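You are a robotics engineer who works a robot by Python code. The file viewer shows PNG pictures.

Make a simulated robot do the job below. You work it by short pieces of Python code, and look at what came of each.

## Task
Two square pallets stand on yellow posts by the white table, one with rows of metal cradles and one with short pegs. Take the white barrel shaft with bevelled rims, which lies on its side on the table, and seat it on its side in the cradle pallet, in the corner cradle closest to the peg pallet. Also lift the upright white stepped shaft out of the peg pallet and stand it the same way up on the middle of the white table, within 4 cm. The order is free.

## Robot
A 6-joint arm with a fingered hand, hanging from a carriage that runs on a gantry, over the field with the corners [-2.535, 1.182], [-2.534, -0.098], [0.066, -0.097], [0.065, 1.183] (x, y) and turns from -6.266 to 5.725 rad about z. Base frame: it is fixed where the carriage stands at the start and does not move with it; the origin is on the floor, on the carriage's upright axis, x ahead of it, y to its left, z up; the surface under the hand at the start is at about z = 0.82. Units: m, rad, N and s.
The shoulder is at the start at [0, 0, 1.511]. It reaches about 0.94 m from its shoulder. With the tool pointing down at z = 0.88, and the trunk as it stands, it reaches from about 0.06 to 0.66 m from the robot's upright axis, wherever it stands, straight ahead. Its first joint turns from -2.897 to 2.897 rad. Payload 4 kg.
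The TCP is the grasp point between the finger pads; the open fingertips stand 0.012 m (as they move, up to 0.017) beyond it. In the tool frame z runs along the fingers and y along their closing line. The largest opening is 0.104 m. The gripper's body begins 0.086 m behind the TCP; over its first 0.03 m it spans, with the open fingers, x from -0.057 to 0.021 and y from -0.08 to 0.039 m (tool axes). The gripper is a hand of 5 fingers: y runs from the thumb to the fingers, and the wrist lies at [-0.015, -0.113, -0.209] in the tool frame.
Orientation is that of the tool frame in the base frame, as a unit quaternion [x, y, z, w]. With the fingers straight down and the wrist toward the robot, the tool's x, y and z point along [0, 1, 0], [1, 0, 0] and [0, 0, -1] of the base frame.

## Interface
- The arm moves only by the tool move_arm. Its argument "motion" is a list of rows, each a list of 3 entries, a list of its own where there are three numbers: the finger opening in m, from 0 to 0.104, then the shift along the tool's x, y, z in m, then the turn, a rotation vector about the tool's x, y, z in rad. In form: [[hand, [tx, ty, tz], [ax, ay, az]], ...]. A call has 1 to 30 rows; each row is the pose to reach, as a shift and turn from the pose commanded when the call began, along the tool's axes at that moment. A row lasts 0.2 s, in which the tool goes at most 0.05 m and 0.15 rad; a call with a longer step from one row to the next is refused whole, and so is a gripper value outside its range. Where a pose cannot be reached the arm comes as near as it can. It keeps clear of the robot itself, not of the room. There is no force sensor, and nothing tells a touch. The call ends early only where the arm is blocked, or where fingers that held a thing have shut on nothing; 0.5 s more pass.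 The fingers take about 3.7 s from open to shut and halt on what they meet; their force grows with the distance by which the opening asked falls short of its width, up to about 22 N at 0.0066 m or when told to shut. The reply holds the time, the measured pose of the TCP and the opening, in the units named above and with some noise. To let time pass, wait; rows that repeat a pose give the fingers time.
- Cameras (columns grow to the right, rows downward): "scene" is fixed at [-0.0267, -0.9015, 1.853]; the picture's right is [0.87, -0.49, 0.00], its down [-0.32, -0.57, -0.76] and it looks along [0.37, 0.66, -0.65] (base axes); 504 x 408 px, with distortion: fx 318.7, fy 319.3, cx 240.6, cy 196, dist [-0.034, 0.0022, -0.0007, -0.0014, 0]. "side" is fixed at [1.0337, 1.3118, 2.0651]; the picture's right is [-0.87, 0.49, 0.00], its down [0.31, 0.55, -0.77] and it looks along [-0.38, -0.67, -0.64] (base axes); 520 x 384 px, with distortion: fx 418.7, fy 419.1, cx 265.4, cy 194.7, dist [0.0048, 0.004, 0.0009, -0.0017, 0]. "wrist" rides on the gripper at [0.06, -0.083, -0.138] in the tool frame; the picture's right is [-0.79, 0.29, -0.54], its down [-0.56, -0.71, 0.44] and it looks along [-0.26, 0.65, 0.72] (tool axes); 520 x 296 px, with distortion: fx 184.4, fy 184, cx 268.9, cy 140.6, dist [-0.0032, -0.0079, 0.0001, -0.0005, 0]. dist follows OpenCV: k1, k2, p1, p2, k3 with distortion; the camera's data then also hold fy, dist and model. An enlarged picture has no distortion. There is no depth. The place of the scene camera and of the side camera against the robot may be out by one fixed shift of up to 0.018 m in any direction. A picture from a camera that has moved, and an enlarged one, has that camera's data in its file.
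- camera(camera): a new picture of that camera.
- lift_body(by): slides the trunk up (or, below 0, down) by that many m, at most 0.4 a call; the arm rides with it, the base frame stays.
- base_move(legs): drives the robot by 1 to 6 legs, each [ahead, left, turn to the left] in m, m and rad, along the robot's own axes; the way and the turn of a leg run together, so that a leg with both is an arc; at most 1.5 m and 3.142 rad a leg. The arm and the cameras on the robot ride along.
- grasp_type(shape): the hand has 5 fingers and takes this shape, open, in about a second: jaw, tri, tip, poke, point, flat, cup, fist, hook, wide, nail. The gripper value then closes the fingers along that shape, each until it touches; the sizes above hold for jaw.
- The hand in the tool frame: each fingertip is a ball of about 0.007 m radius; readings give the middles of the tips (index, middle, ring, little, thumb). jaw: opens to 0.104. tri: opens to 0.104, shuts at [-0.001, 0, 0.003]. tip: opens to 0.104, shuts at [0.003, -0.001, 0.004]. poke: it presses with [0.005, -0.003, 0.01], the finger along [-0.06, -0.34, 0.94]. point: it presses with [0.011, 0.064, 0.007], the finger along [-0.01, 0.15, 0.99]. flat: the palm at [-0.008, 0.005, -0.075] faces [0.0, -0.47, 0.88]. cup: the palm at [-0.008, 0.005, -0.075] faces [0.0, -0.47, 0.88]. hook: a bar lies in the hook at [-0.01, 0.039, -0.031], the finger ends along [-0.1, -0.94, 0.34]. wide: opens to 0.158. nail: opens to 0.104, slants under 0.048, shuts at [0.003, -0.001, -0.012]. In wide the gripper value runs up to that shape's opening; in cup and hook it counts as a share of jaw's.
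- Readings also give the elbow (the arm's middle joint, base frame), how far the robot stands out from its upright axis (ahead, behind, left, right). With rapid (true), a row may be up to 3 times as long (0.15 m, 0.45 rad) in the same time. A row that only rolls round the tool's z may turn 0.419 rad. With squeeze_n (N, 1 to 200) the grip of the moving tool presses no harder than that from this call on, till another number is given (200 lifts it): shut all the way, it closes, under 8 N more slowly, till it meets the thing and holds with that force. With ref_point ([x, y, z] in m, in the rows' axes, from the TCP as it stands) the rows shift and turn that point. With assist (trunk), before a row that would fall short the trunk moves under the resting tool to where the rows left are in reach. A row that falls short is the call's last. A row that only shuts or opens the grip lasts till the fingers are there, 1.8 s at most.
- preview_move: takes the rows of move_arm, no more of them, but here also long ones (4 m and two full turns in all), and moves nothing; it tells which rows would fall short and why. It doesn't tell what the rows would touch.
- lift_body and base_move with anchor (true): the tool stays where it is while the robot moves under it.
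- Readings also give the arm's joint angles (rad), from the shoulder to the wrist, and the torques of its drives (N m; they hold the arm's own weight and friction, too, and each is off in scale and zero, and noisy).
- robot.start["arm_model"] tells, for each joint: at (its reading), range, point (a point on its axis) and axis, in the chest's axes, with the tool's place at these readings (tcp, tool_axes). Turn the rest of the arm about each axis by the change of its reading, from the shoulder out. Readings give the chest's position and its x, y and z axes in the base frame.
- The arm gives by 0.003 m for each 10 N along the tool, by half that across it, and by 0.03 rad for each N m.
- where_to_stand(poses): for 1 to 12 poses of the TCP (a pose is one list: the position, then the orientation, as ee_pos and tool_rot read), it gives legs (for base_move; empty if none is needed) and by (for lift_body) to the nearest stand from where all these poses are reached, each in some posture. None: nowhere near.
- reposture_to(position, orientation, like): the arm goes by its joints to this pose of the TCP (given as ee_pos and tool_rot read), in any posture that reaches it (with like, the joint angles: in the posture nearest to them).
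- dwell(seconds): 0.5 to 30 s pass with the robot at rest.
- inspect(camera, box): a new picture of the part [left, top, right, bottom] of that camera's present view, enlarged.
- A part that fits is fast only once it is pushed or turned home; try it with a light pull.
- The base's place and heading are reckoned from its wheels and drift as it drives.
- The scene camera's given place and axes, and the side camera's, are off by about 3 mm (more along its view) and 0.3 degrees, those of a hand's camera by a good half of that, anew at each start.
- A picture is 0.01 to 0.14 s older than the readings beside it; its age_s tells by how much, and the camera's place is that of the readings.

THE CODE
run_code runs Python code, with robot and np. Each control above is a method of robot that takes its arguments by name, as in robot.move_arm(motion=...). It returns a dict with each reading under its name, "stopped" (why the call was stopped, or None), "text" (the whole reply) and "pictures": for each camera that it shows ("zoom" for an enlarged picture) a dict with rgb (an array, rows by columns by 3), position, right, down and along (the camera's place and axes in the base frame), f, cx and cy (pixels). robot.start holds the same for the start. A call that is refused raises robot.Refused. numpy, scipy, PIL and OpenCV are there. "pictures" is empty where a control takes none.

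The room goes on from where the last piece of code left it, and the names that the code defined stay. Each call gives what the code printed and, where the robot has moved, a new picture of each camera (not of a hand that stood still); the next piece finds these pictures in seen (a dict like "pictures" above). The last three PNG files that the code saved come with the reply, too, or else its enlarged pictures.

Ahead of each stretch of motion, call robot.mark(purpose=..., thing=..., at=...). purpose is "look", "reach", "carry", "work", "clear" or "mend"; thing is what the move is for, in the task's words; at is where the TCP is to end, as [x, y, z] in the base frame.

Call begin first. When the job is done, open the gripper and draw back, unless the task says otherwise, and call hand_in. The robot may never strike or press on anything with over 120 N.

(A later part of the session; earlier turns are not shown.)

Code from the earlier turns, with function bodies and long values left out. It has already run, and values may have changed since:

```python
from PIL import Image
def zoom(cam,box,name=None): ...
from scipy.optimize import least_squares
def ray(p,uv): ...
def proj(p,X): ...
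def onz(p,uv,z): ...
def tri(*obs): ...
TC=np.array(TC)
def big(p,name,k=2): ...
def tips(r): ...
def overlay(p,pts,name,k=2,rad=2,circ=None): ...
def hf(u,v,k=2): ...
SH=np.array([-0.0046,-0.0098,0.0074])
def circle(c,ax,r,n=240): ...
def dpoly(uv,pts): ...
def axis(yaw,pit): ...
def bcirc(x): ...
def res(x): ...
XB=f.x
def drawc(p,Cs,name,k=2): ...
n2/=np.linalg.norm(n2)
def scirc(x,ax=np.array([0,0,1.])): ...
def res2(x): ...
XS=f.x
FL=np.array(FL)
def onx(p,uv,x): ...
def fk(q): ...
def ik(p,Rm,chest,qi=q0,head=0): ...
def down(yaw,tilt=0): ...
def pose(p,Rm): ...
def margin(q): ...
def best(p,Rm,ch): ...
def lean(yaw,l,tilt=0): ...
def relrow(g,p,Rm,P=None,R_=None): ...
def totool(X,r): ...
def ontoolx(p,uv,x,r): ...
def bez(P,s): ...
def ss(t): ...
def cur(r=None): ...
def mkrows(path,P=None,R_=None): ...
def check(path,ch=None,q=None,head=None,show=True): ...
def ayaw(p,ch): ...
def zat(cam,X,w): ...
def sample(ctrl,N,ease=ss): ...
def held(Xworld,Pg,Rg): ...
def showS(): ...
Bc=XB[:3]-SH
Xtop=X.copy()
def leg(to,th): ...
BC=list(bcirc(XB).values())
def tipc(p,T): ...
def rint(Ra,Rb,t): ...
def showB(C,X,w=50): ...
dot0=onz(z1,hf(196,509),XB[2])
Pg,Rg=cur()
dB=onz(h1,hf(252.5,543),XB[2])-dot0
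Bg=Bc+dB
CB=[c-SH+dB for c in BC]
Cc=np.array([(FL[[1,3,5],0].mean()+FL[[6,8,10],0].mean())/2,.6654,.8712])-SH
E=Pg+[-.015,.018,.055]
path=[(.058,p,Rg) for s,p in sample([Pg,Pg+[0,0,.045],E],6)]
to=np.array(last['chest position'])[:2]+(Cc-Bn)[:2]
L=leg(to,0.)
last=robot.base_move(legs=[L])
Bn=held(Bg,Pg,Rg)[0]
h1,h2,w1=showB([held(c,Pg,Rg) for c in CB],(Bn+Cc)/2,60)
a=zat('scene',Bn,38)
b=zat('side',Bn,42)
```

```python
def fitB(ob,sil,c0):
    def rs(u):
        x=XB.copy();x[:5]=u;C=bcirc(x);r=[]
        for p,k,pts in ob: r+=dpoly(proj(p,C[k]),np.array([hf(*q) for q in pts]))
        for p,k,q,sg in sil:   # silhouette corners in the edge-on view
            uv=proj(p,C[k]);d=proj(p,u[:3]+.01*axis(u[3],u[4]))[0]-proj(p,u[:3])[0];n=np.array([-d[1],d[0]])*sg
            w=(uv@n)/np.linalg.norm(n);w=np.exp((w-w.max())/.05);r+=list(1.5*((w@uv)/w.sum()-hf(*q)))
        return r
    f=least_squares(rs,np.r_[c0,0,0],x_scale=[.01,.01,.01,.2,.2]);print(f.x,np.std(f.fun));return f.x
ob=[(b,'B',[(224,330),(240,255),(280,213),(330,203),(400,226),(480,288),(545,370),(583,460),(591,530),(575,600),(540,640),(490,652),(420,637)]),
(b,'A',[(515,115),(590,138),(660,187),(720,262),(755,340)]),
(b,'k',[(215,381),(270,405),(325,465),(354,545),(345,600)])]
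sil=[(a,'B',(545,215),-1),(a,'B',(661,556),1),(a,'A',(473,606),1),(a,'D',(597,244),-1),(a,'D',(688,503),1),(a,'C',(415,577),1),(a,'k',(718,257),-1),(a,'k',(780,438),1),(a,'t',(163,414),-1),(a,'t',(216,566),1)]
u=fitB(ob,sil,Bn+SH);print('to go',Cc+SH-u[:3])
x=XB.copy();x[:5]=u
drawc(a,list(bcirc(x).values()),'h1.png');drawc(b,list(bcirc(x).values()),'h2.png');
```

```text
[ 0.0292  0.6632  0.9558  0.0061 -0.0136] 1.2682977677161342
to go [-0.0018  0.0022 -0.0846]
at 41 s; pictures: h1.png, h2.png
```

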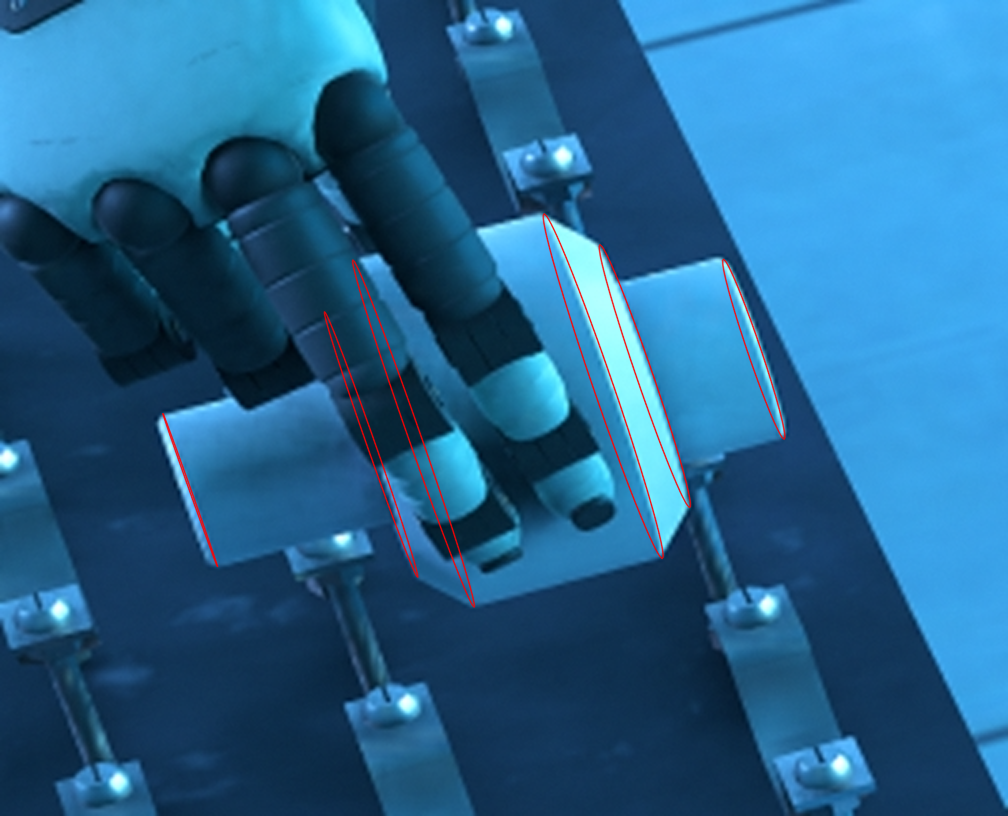

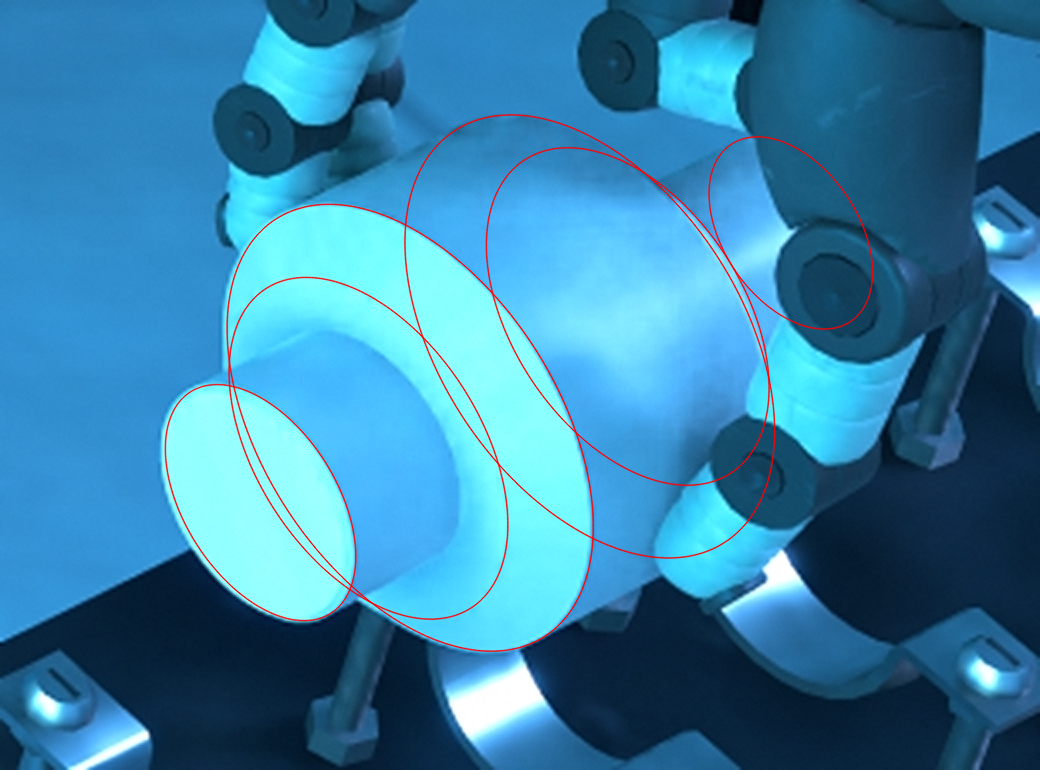

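```python
P,R_=cur();P1,R1,u1=P.copy(),R_.copy(),u.copy()
d=Cc+SH-u[:3];E=P+d+[0,0,.027]
path=[(.058,p,R_) for s,p in sample([P,[E[0],E[1],P[2]-.02],E],6)]
q=check(path+[(.058,P+d,R_)]);print(robot.preview_move(motion=mkrows(path+[(.058,P+d,R_)]))['text'])
robot.mark(purpose='carry',thing='white barrel shaft with bevelled rims',at=list(map(float,P+d)))
last=robot.move_arm(motion=mkrows(path));print(last['text'])
Bn=held(u1[:3]-SH,P1,R1)[0];print(Bn-Cc)
a=zat('scene',Bn,38);b=zat('side',Bn,42);big(a,'h1.png');big(b,'h2.png');w=zoom('wrist',[160,120,310,240]);big(w,'w1.png')
```

```text
0.058 [0.032 0.674 0.949] step 0.0 0.0 [-0.04  0.88  1.01  1.27 -1.05 -0.14] 0.0 elb [-0.24  0.97  1.1 ]
0.058 [0.031 0.675 0.939] step 0.011 0.0 [-0.04  0.86  1.01  1.23 -1.04 -0.1 ] 0.0 elb [-0.24  0.97  1.1 ]
0.058 [0.031 0.676 0.925] step 0.014 0.0 [-0.04  0.83  1.    1.19 -1.03 -0.05] 0.0 elb [-0.25  0.97  1.09]
0.058 [0.03  0.676 0.911] step 0.014 0.0 [-0.04  0.81  0.99  1.14 -1.02  0.01] 0.0 elb [-0.25  0.97  1.08]
0.058 [0.03  0.676 0.9  ] step 0.011 0.0 [-0.04  0.8   0.98  1.1  -1.01  0.05] 0.0 elb [-0.26  0.97  1.08]
0.058 [0.03  0.676 0.896] step 0.004 0.0 [-0.04  0.79  0.98  1.08 -1.    0.07] 0.0 elb [-0.26  0.97  1.08]
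0.058 [0.03  0.676 0.869] step 0.027 0.0 [-0.03  0.77  0.94  0.98 -0.97  0.18] 0.0 elb [-0.26  0.98  1.07]
every row is in reach
fingertips at the last pose, as now bent (base frame): [[0.04, 0.637, 0.867], [0.021, 0.637, 0.863], [-0.011, 0.68, 0.927], [-0.027, 0.683, 0.929], [0.031, 0.716, 0.866]]
t: 42.2
ee_pos: [0.0315, 0.6762, 0.8952]
tool_rot: [0.994, 0.002, 0.109, 0.003]
gripper_width: 0.0625
shape: tri
fingertips: [[0.0093, 0.0396, 0.005], [-0.01, 0.0391, 0.0032], [-0.0266, -0.0041, -0.067], [-0.0425, -0.0067, -0.0711], [-0.0002, -0.0406, 0.003]]
joint angles: [-0.035, 0.798, 0.0, 0.969, 1.072, -1.0, 0.08]
joint torques: [0.25, 26.99, 0.33, 9.97, -0.23, 1.15, 0.03]
elbow: [-0.2569, 0.9756, 1.0788]
joints allow a turn about the tool's z of: [0.349, -1.745]
trunk travel left (down, up): [-0.264, 0.334]
robot x, y, heading: [-0.5221, 1.0959, -0.477]
stands out: [0.728, 0.094, 0.101, 0.196]
chest position: [-0.524, 1.0999, 1.3136]
chest axes: [[0.8886, -0.4587, -0.0002], [0.4587, 0.8886, 0.0001], [0.0002, -0.0002, 1.0]]
[0.0011 0.0002 0.0263]
at 42 s; pictures: scene, wrist, side, h1.png, h2.png, w1.png
```

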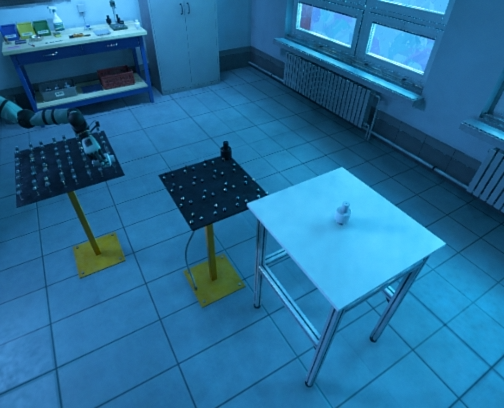

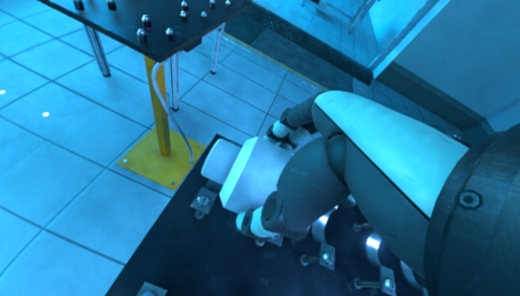

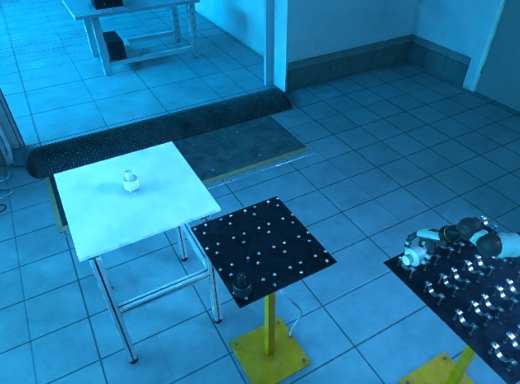

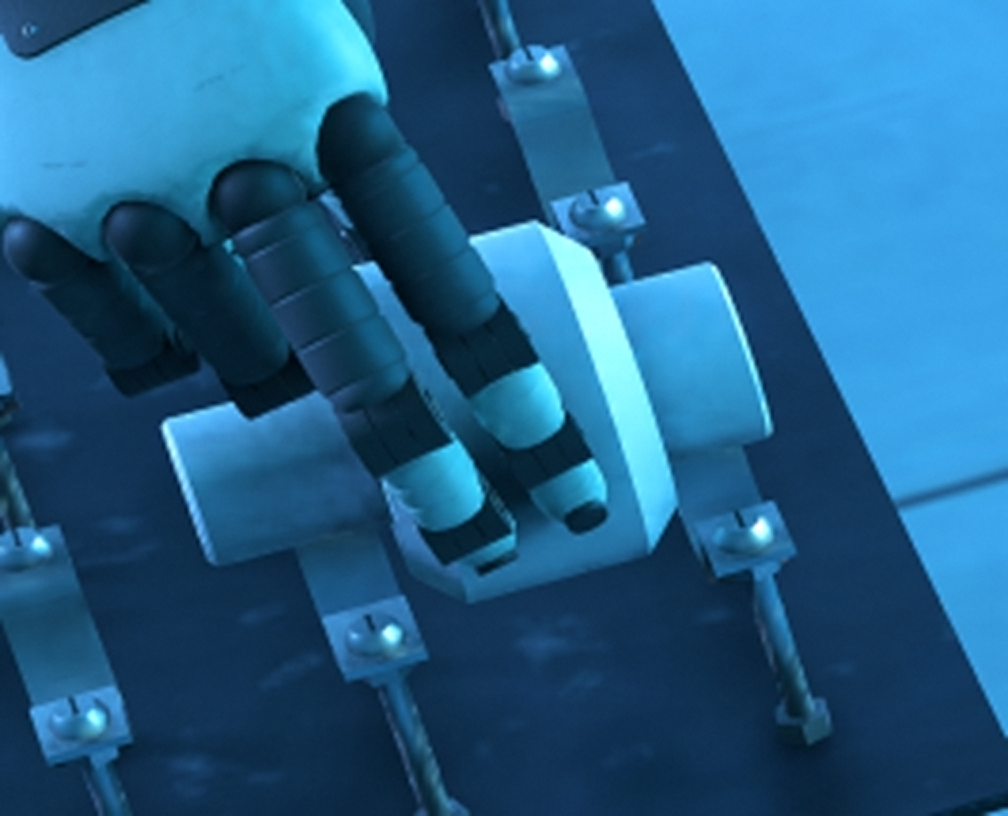

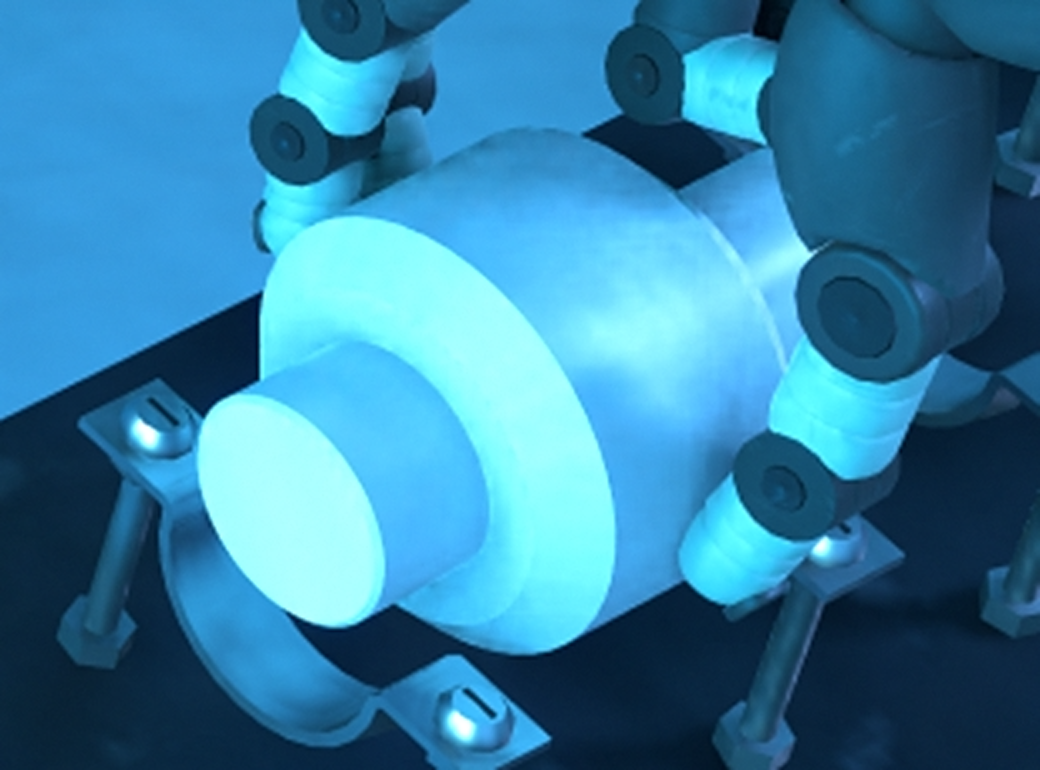

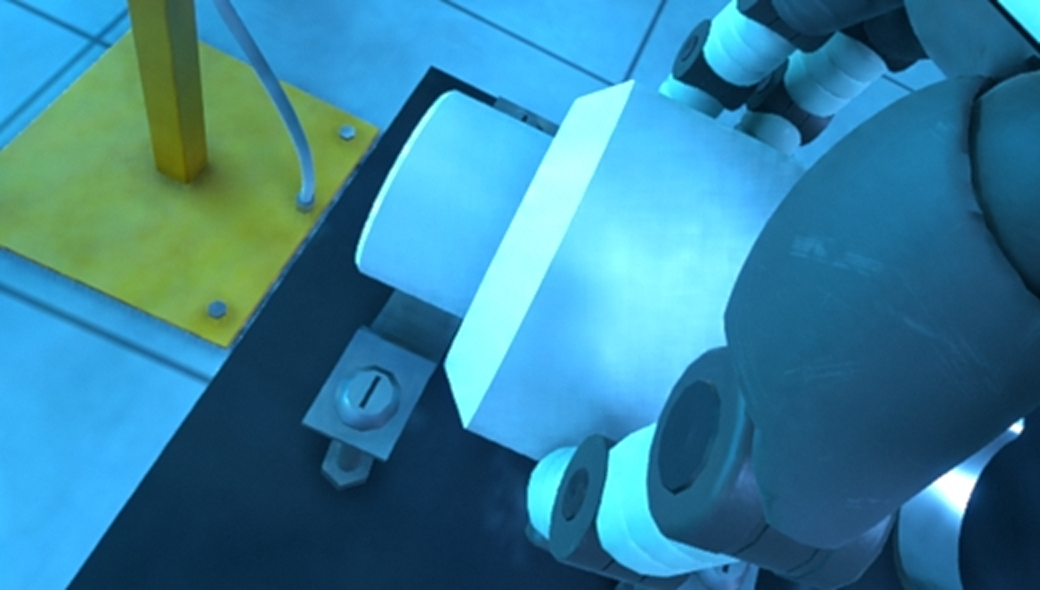

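```python
ob=[(b,'B',[(260,335),(275,265),(315,224),(360,215),(430,237),(505,296),(570,378),(608,468),(616,535),(600,605),(570,641),(520,655),(450,637)]),
(b,'A',[(540,127),(610,148),(680,195),(745,275),(778,350)]),
(b,'k',[(250,391),(305,416),(358,478),(386,555),(376,606)])]
sil=[(a,'B',(535,221),-1),(a,'B',(650,552),1),(a,'A',(468,602),1),(a,'D',(588,249),-1),(a,'D',(677,503),1),(a,'C',(411,574),1),(a,'k',(706,262),-1),(a,'k',(767,438),1),(a,'t',(166,419),-1),(a,'t',(217,566),1)]
u=fitB(ob,sil,Bn+SH);print('to go',Cc+SH-u[:3])
```

```text
[ 0.0281  0.6664  0.8978  0.0017 -0.0123] 1.1296199629693713
to go [-0.0007 -0.001  -0.0266]
at 42 s; pictures: none, as the robot has not moved
```

```python
P,R_=cur();P1,R1,u1=P.copy(),R_.copy(),u.copy()
E=P+(Cc+SH-u[:3])+[0,0,-.0005]
path=[(.058,p,R_) for s,p in sample([P,[E[0],E[1],P[2]-.005],E],6,lambda t:1-(1-ss(t))**1.3)]
robot.mark(purpose='carry',thing='white barrel shaft with bevelled rims',at=list(map(float,E)))
last=robot.move_arm(motion=mkrows(path));print(last['text'])
Bn=held(u1[:3]-SH,P1,R1)[0];print(Bn-Cc)
x=XB.copy();x[:5]=np.r_[Cc+SH,0,-.015];SEAT=list(bcirc(x).values())
a=zat('scene',Cc,38);b=zat('side',Cc,42);drawc(a,SEAT,'h1.png');drawc(b,SEAT,'h2.png');w=zoom('wrist',[160,120,310,240]);big(w,'w1.png')
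```

```text
t: 43.9
ee_pos: [0.0295, 0.6738, 0.8686]
tool_rot: [0.994, 0.001, 0.109, 0.003]
gripper_width: 0.0634
shape: tri
fingertips: [[0.0093, 0.0396, 0.005], [-0.01, 0.0391, 0.0032], [-0.0266, -0.0041, -0.067], [-0.0425, -0.0067, -0.0711], [-0.0002, -0.0406, 0.003]]
joint angles: [-0.024, 0.768, 0.0, 0.932, 0.974, -0.969, 0.183]
joint torques: [0.58, 26.8, 0.17, 9.7, -0.17, 1.17, 0.12]
elbow: [-0.2661, 0.9746, 1.0706]
joints allow a turn about the tool's z of: [0.349, -1.745]
trunk travel left (down, up): [-0.264, 0.334]
robot x, y, heading: [-0.5221, 1.0959, -0.477]
stands out: [0.727, 0.094, 0.101, 0.198]
chest position: [-0.524, 1.0999, 1.3136]
chest axes: [[0.8886, -0.4587, -0.0002], [0.4587, 0.8886, 0.0001], [0.0002, -0.0002, 1.0]]
[-0.0013 -0.0014  0.    ]
at 44 s; pictures: scene, wrist, side, h1.png, h2.png, w1.png
```

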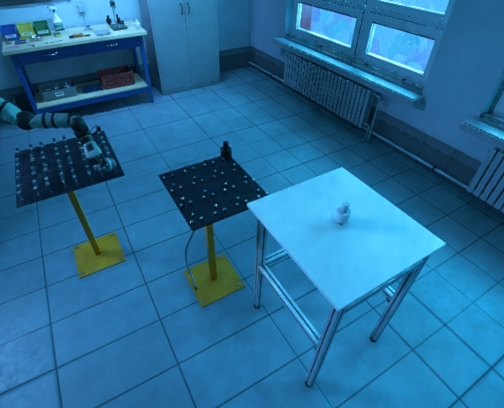

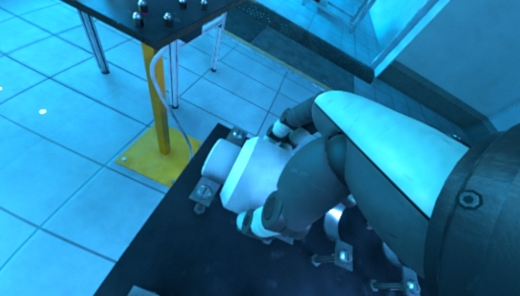

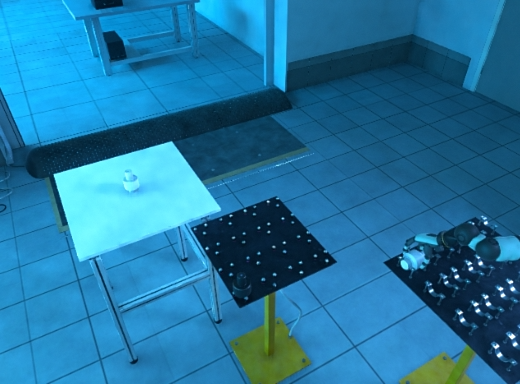

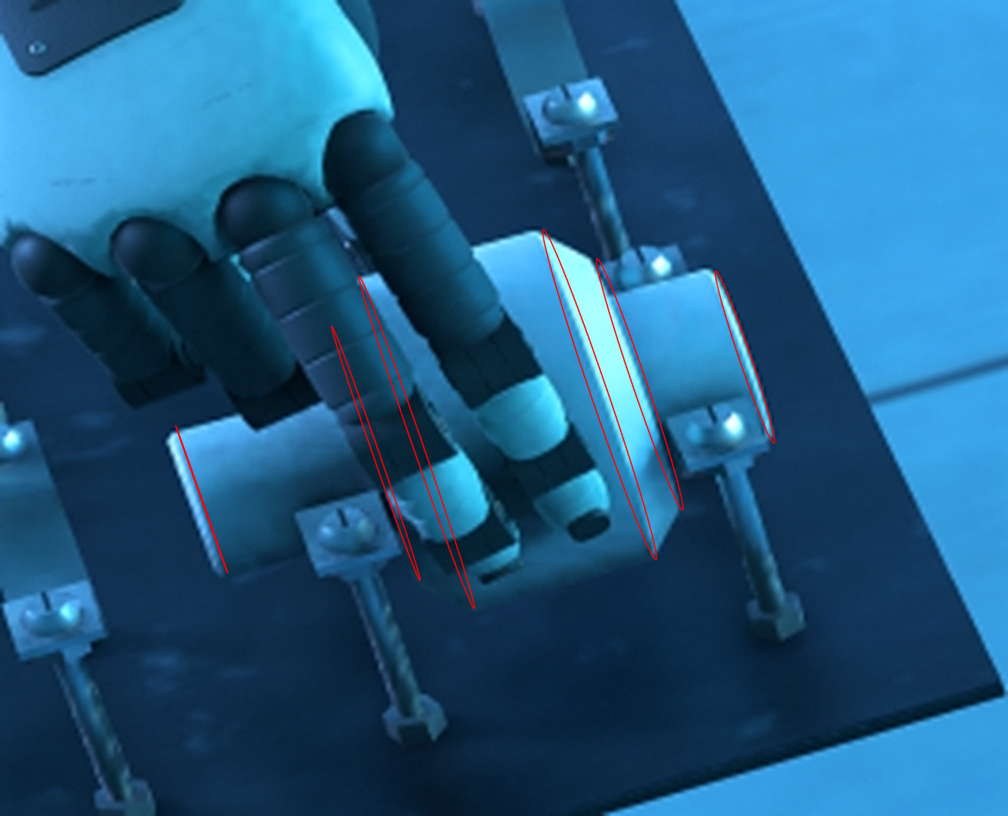

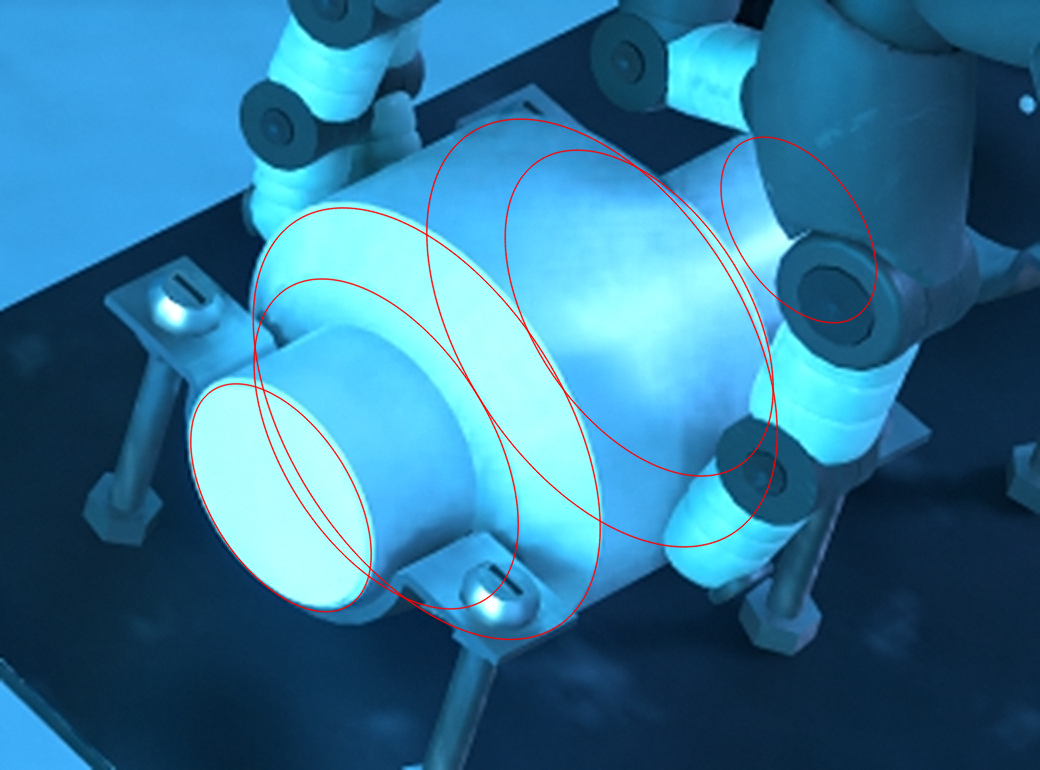

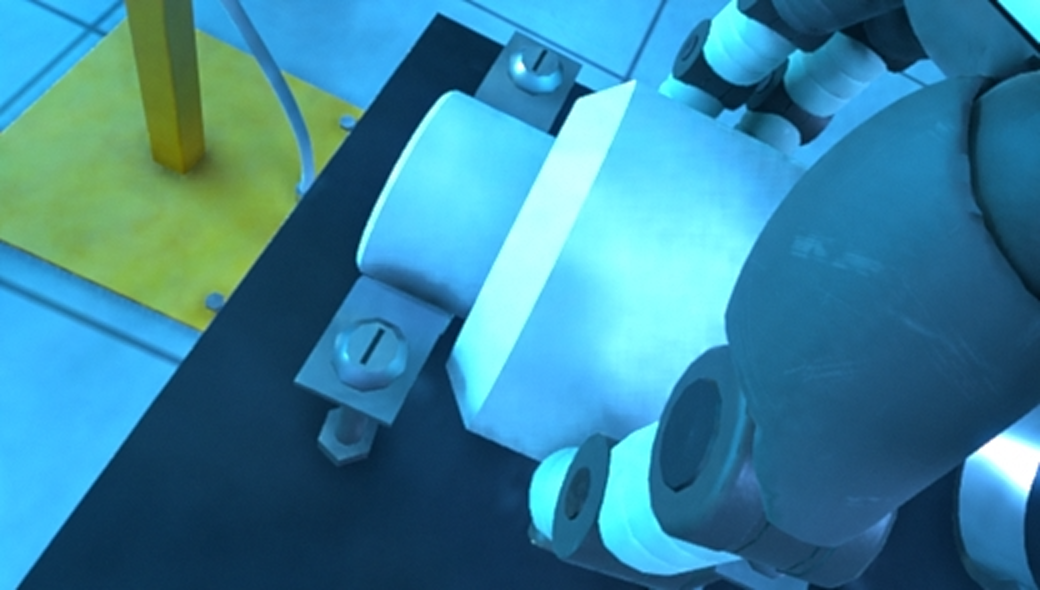

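```python
P,R_=cur();E=P+[0,0,.125]
path=[(.088 if s<.2 else .096,p,R_) for s,p in sample([P,E],8)]
check(path);rows=[[.088,[0,0,0],[0,0,0]]]+mkrows(path);pv=robot.preview_move(motion=rows)['text'];print(pv)
assert pv.startswith('every')
robot.mark(purpose='clear',thing='white barrel shaft with bevelled rims',at=list(map(float,E)))
last=robot.move_arm(motion=rows);print(last['text'])
a=zat('scene',Cc,38);b=zat('side',Cc,42);drawc(a,SEAT,'h1.png');drawc(b,SEAT,'h2.png')
h1=zat('scene',Xtop-SH-[0,0,.05],60);h2=zat('side',Xtop-SH-[0,0,.05],56)
x=XS.copy();x[:3]=TC.mean(0)+[0,0,.109]
i1=drawc(h1,[c+n2*x[9] for c in scirc(x).values()],None,1);i2=drawc(h2,[c-n2*x[9] for c in scirc(x).values()],None,1)
H=min(len(i1),len(i2));Image.fromarray(np.hstack([i1[:H],i2[:H]])).save('o.png')
```

```text
0.088 [0.03  0.674 0.874] step 0.0 0.0 [-0.03  0.77  0.94  1.   -0.98  0.16] 0.0 elb [-0.26  0.97  1.07]
0.088 [0.03  0.674 0.888] step 0.014 0.0 [-0.03  0.79  0.97  1.05 -0.99  0.1 ] 0.0 elb [-0.26  0.97  1.07]
0.096 [0.03  0.674 0.908] step 0.02 0.0 [-0.03  0.81  0.99  1.12 -1.02  0.02] 0.0 elb [-0.25  0.97  1.08]
0.096 [0.03  0.674 0.931] step 0.023 0.0 [-0.04  0.84  1.01  1.21 -1.04 -0.07] 0.0 elb [-0.25  0.97  1.09]
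0.096 [0.03  0.674 0.954] step 0.023 0.0 [-0.04  0.88  1.02  1.29 -1.05 -0.17] 0.0 elb [-0.24  0.97  1.1 ]
0.096 [0.03  0.674 0.974] step 0.02 0.0 [-0.05  0.91  1.03  1.36 -1.06 -0.25] 0.0 elb [-0.23  0.97  1.11]
0.096 [0.03  0.674 0.988] step 0.014 0.0 [-0.05  0.94  1.03  1.41 -1.06 -0.31] 0.0 elb [-0.23  0.96  1.12]
0.096 [0.03  0.674 0.994] step 0.005 0.0 [-0.05  0.95  1.03  1.43 -1.07 -0.33] 0.0 elb [-0.23  0.96  1.13]
every row is in reach
fingertips at the last pose, as now bent (base frame): [[0.039, 0.636, 0.992], [0.02, 0.636, 0.988], [-0.012, 0.679, 1.052], [-0.028, 0.682, 1.054], [0.03, 0.715, 0.991]]
t: 47.0
ee_pos: [0.03, 0.6754, 0.994]
tool_rot: [0.994, 0.001, 0.11, 0.003]
gripper_width: 0.0955
shape: tri
fingertips: [[0.0111, 0.055, 0.0041], [-0.0103, 0.0552, 0.0039], [-0.0257, -0.0071, -0.0564], [-0.042, -0.0101, -0.062], [-0.0002, -0.0564, 0.0028]]
joint angles: [-0.049, 0.951, 0.0, 1.028, 1.428, -1.066, -0.318]
joint torques: [0.79, 26.76, 0.19, 7.68, -0.67, 0.68, 0.1]
elbow: [-0.2276, 0.9644, 1.1272]
joints allow a turn about the tool's z of: [0.0, -0.524]
trunk travel left (down, up): [-0.264, 0.334]
robot x, y, heading: [-0.5221, 1.0959, -0.477]
stands out: [0.735, 0.094, 0.101, 0.202]
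chest position: [-0.5239, 1.0998, 1.3135]
chest axes: [[0.8886, -0.4587, -0.0001], [0.4587, 0.8886, 0.0], [0.0001, -0.0001, 1.0]]
at 47 s; pictures: scene, wrist, side, h1.png, h2.png, o.png
```

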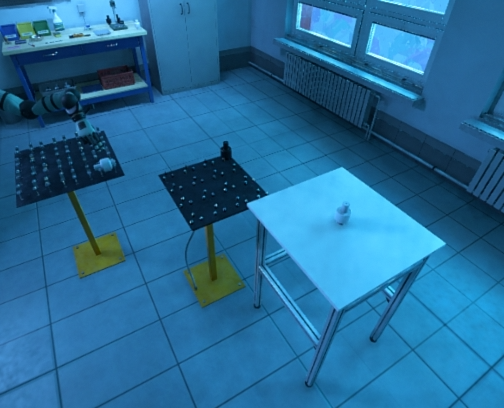

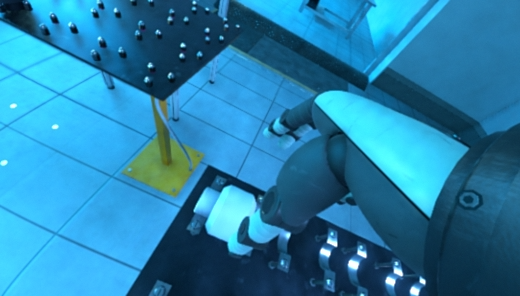

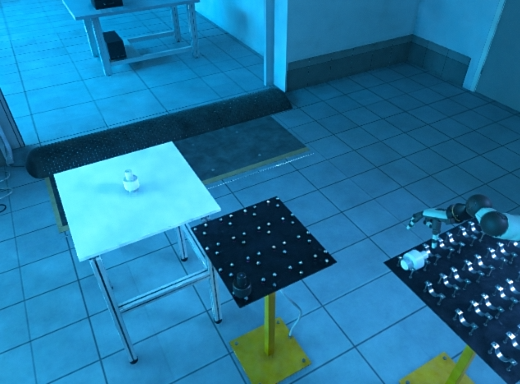

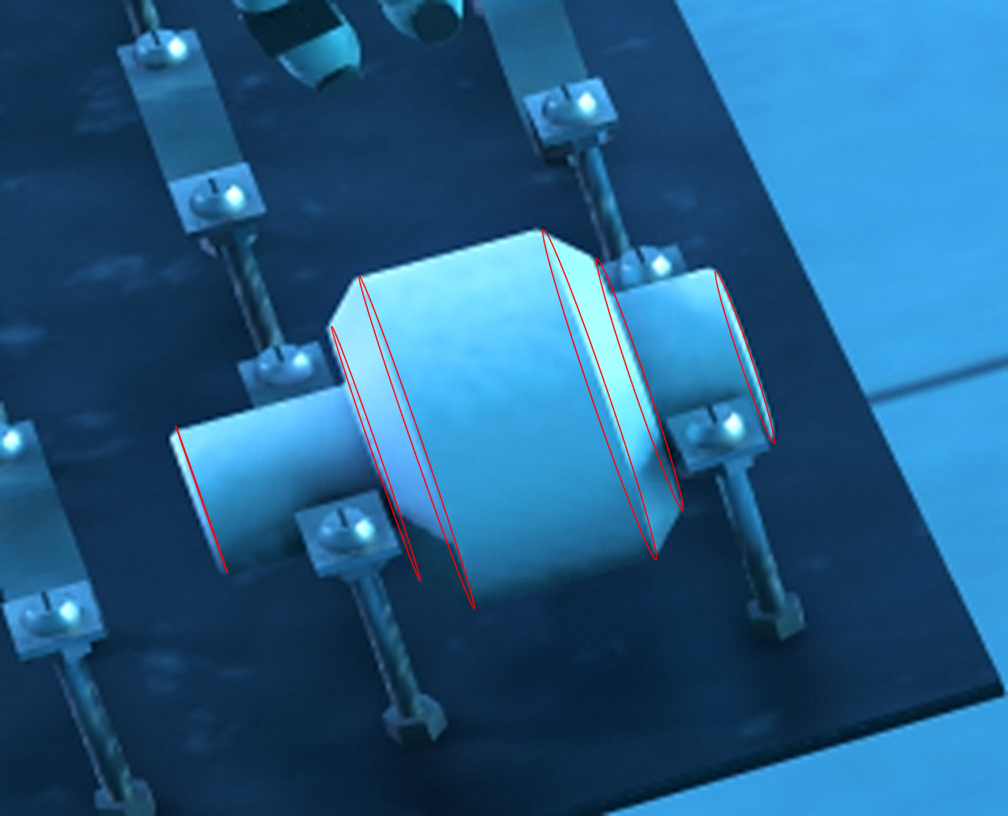

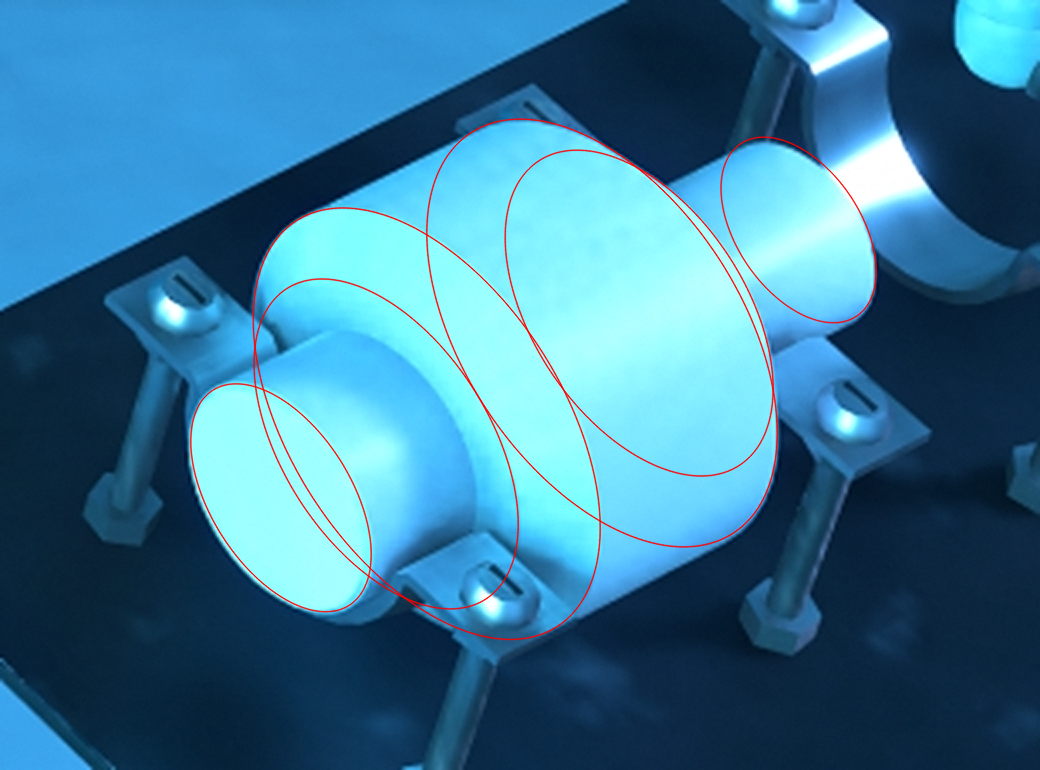

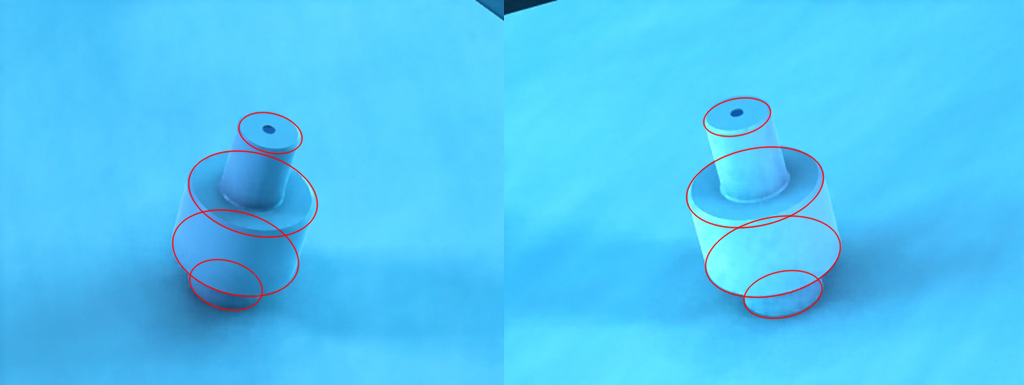

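Request:
hand_in()

```text
Handed in.
```

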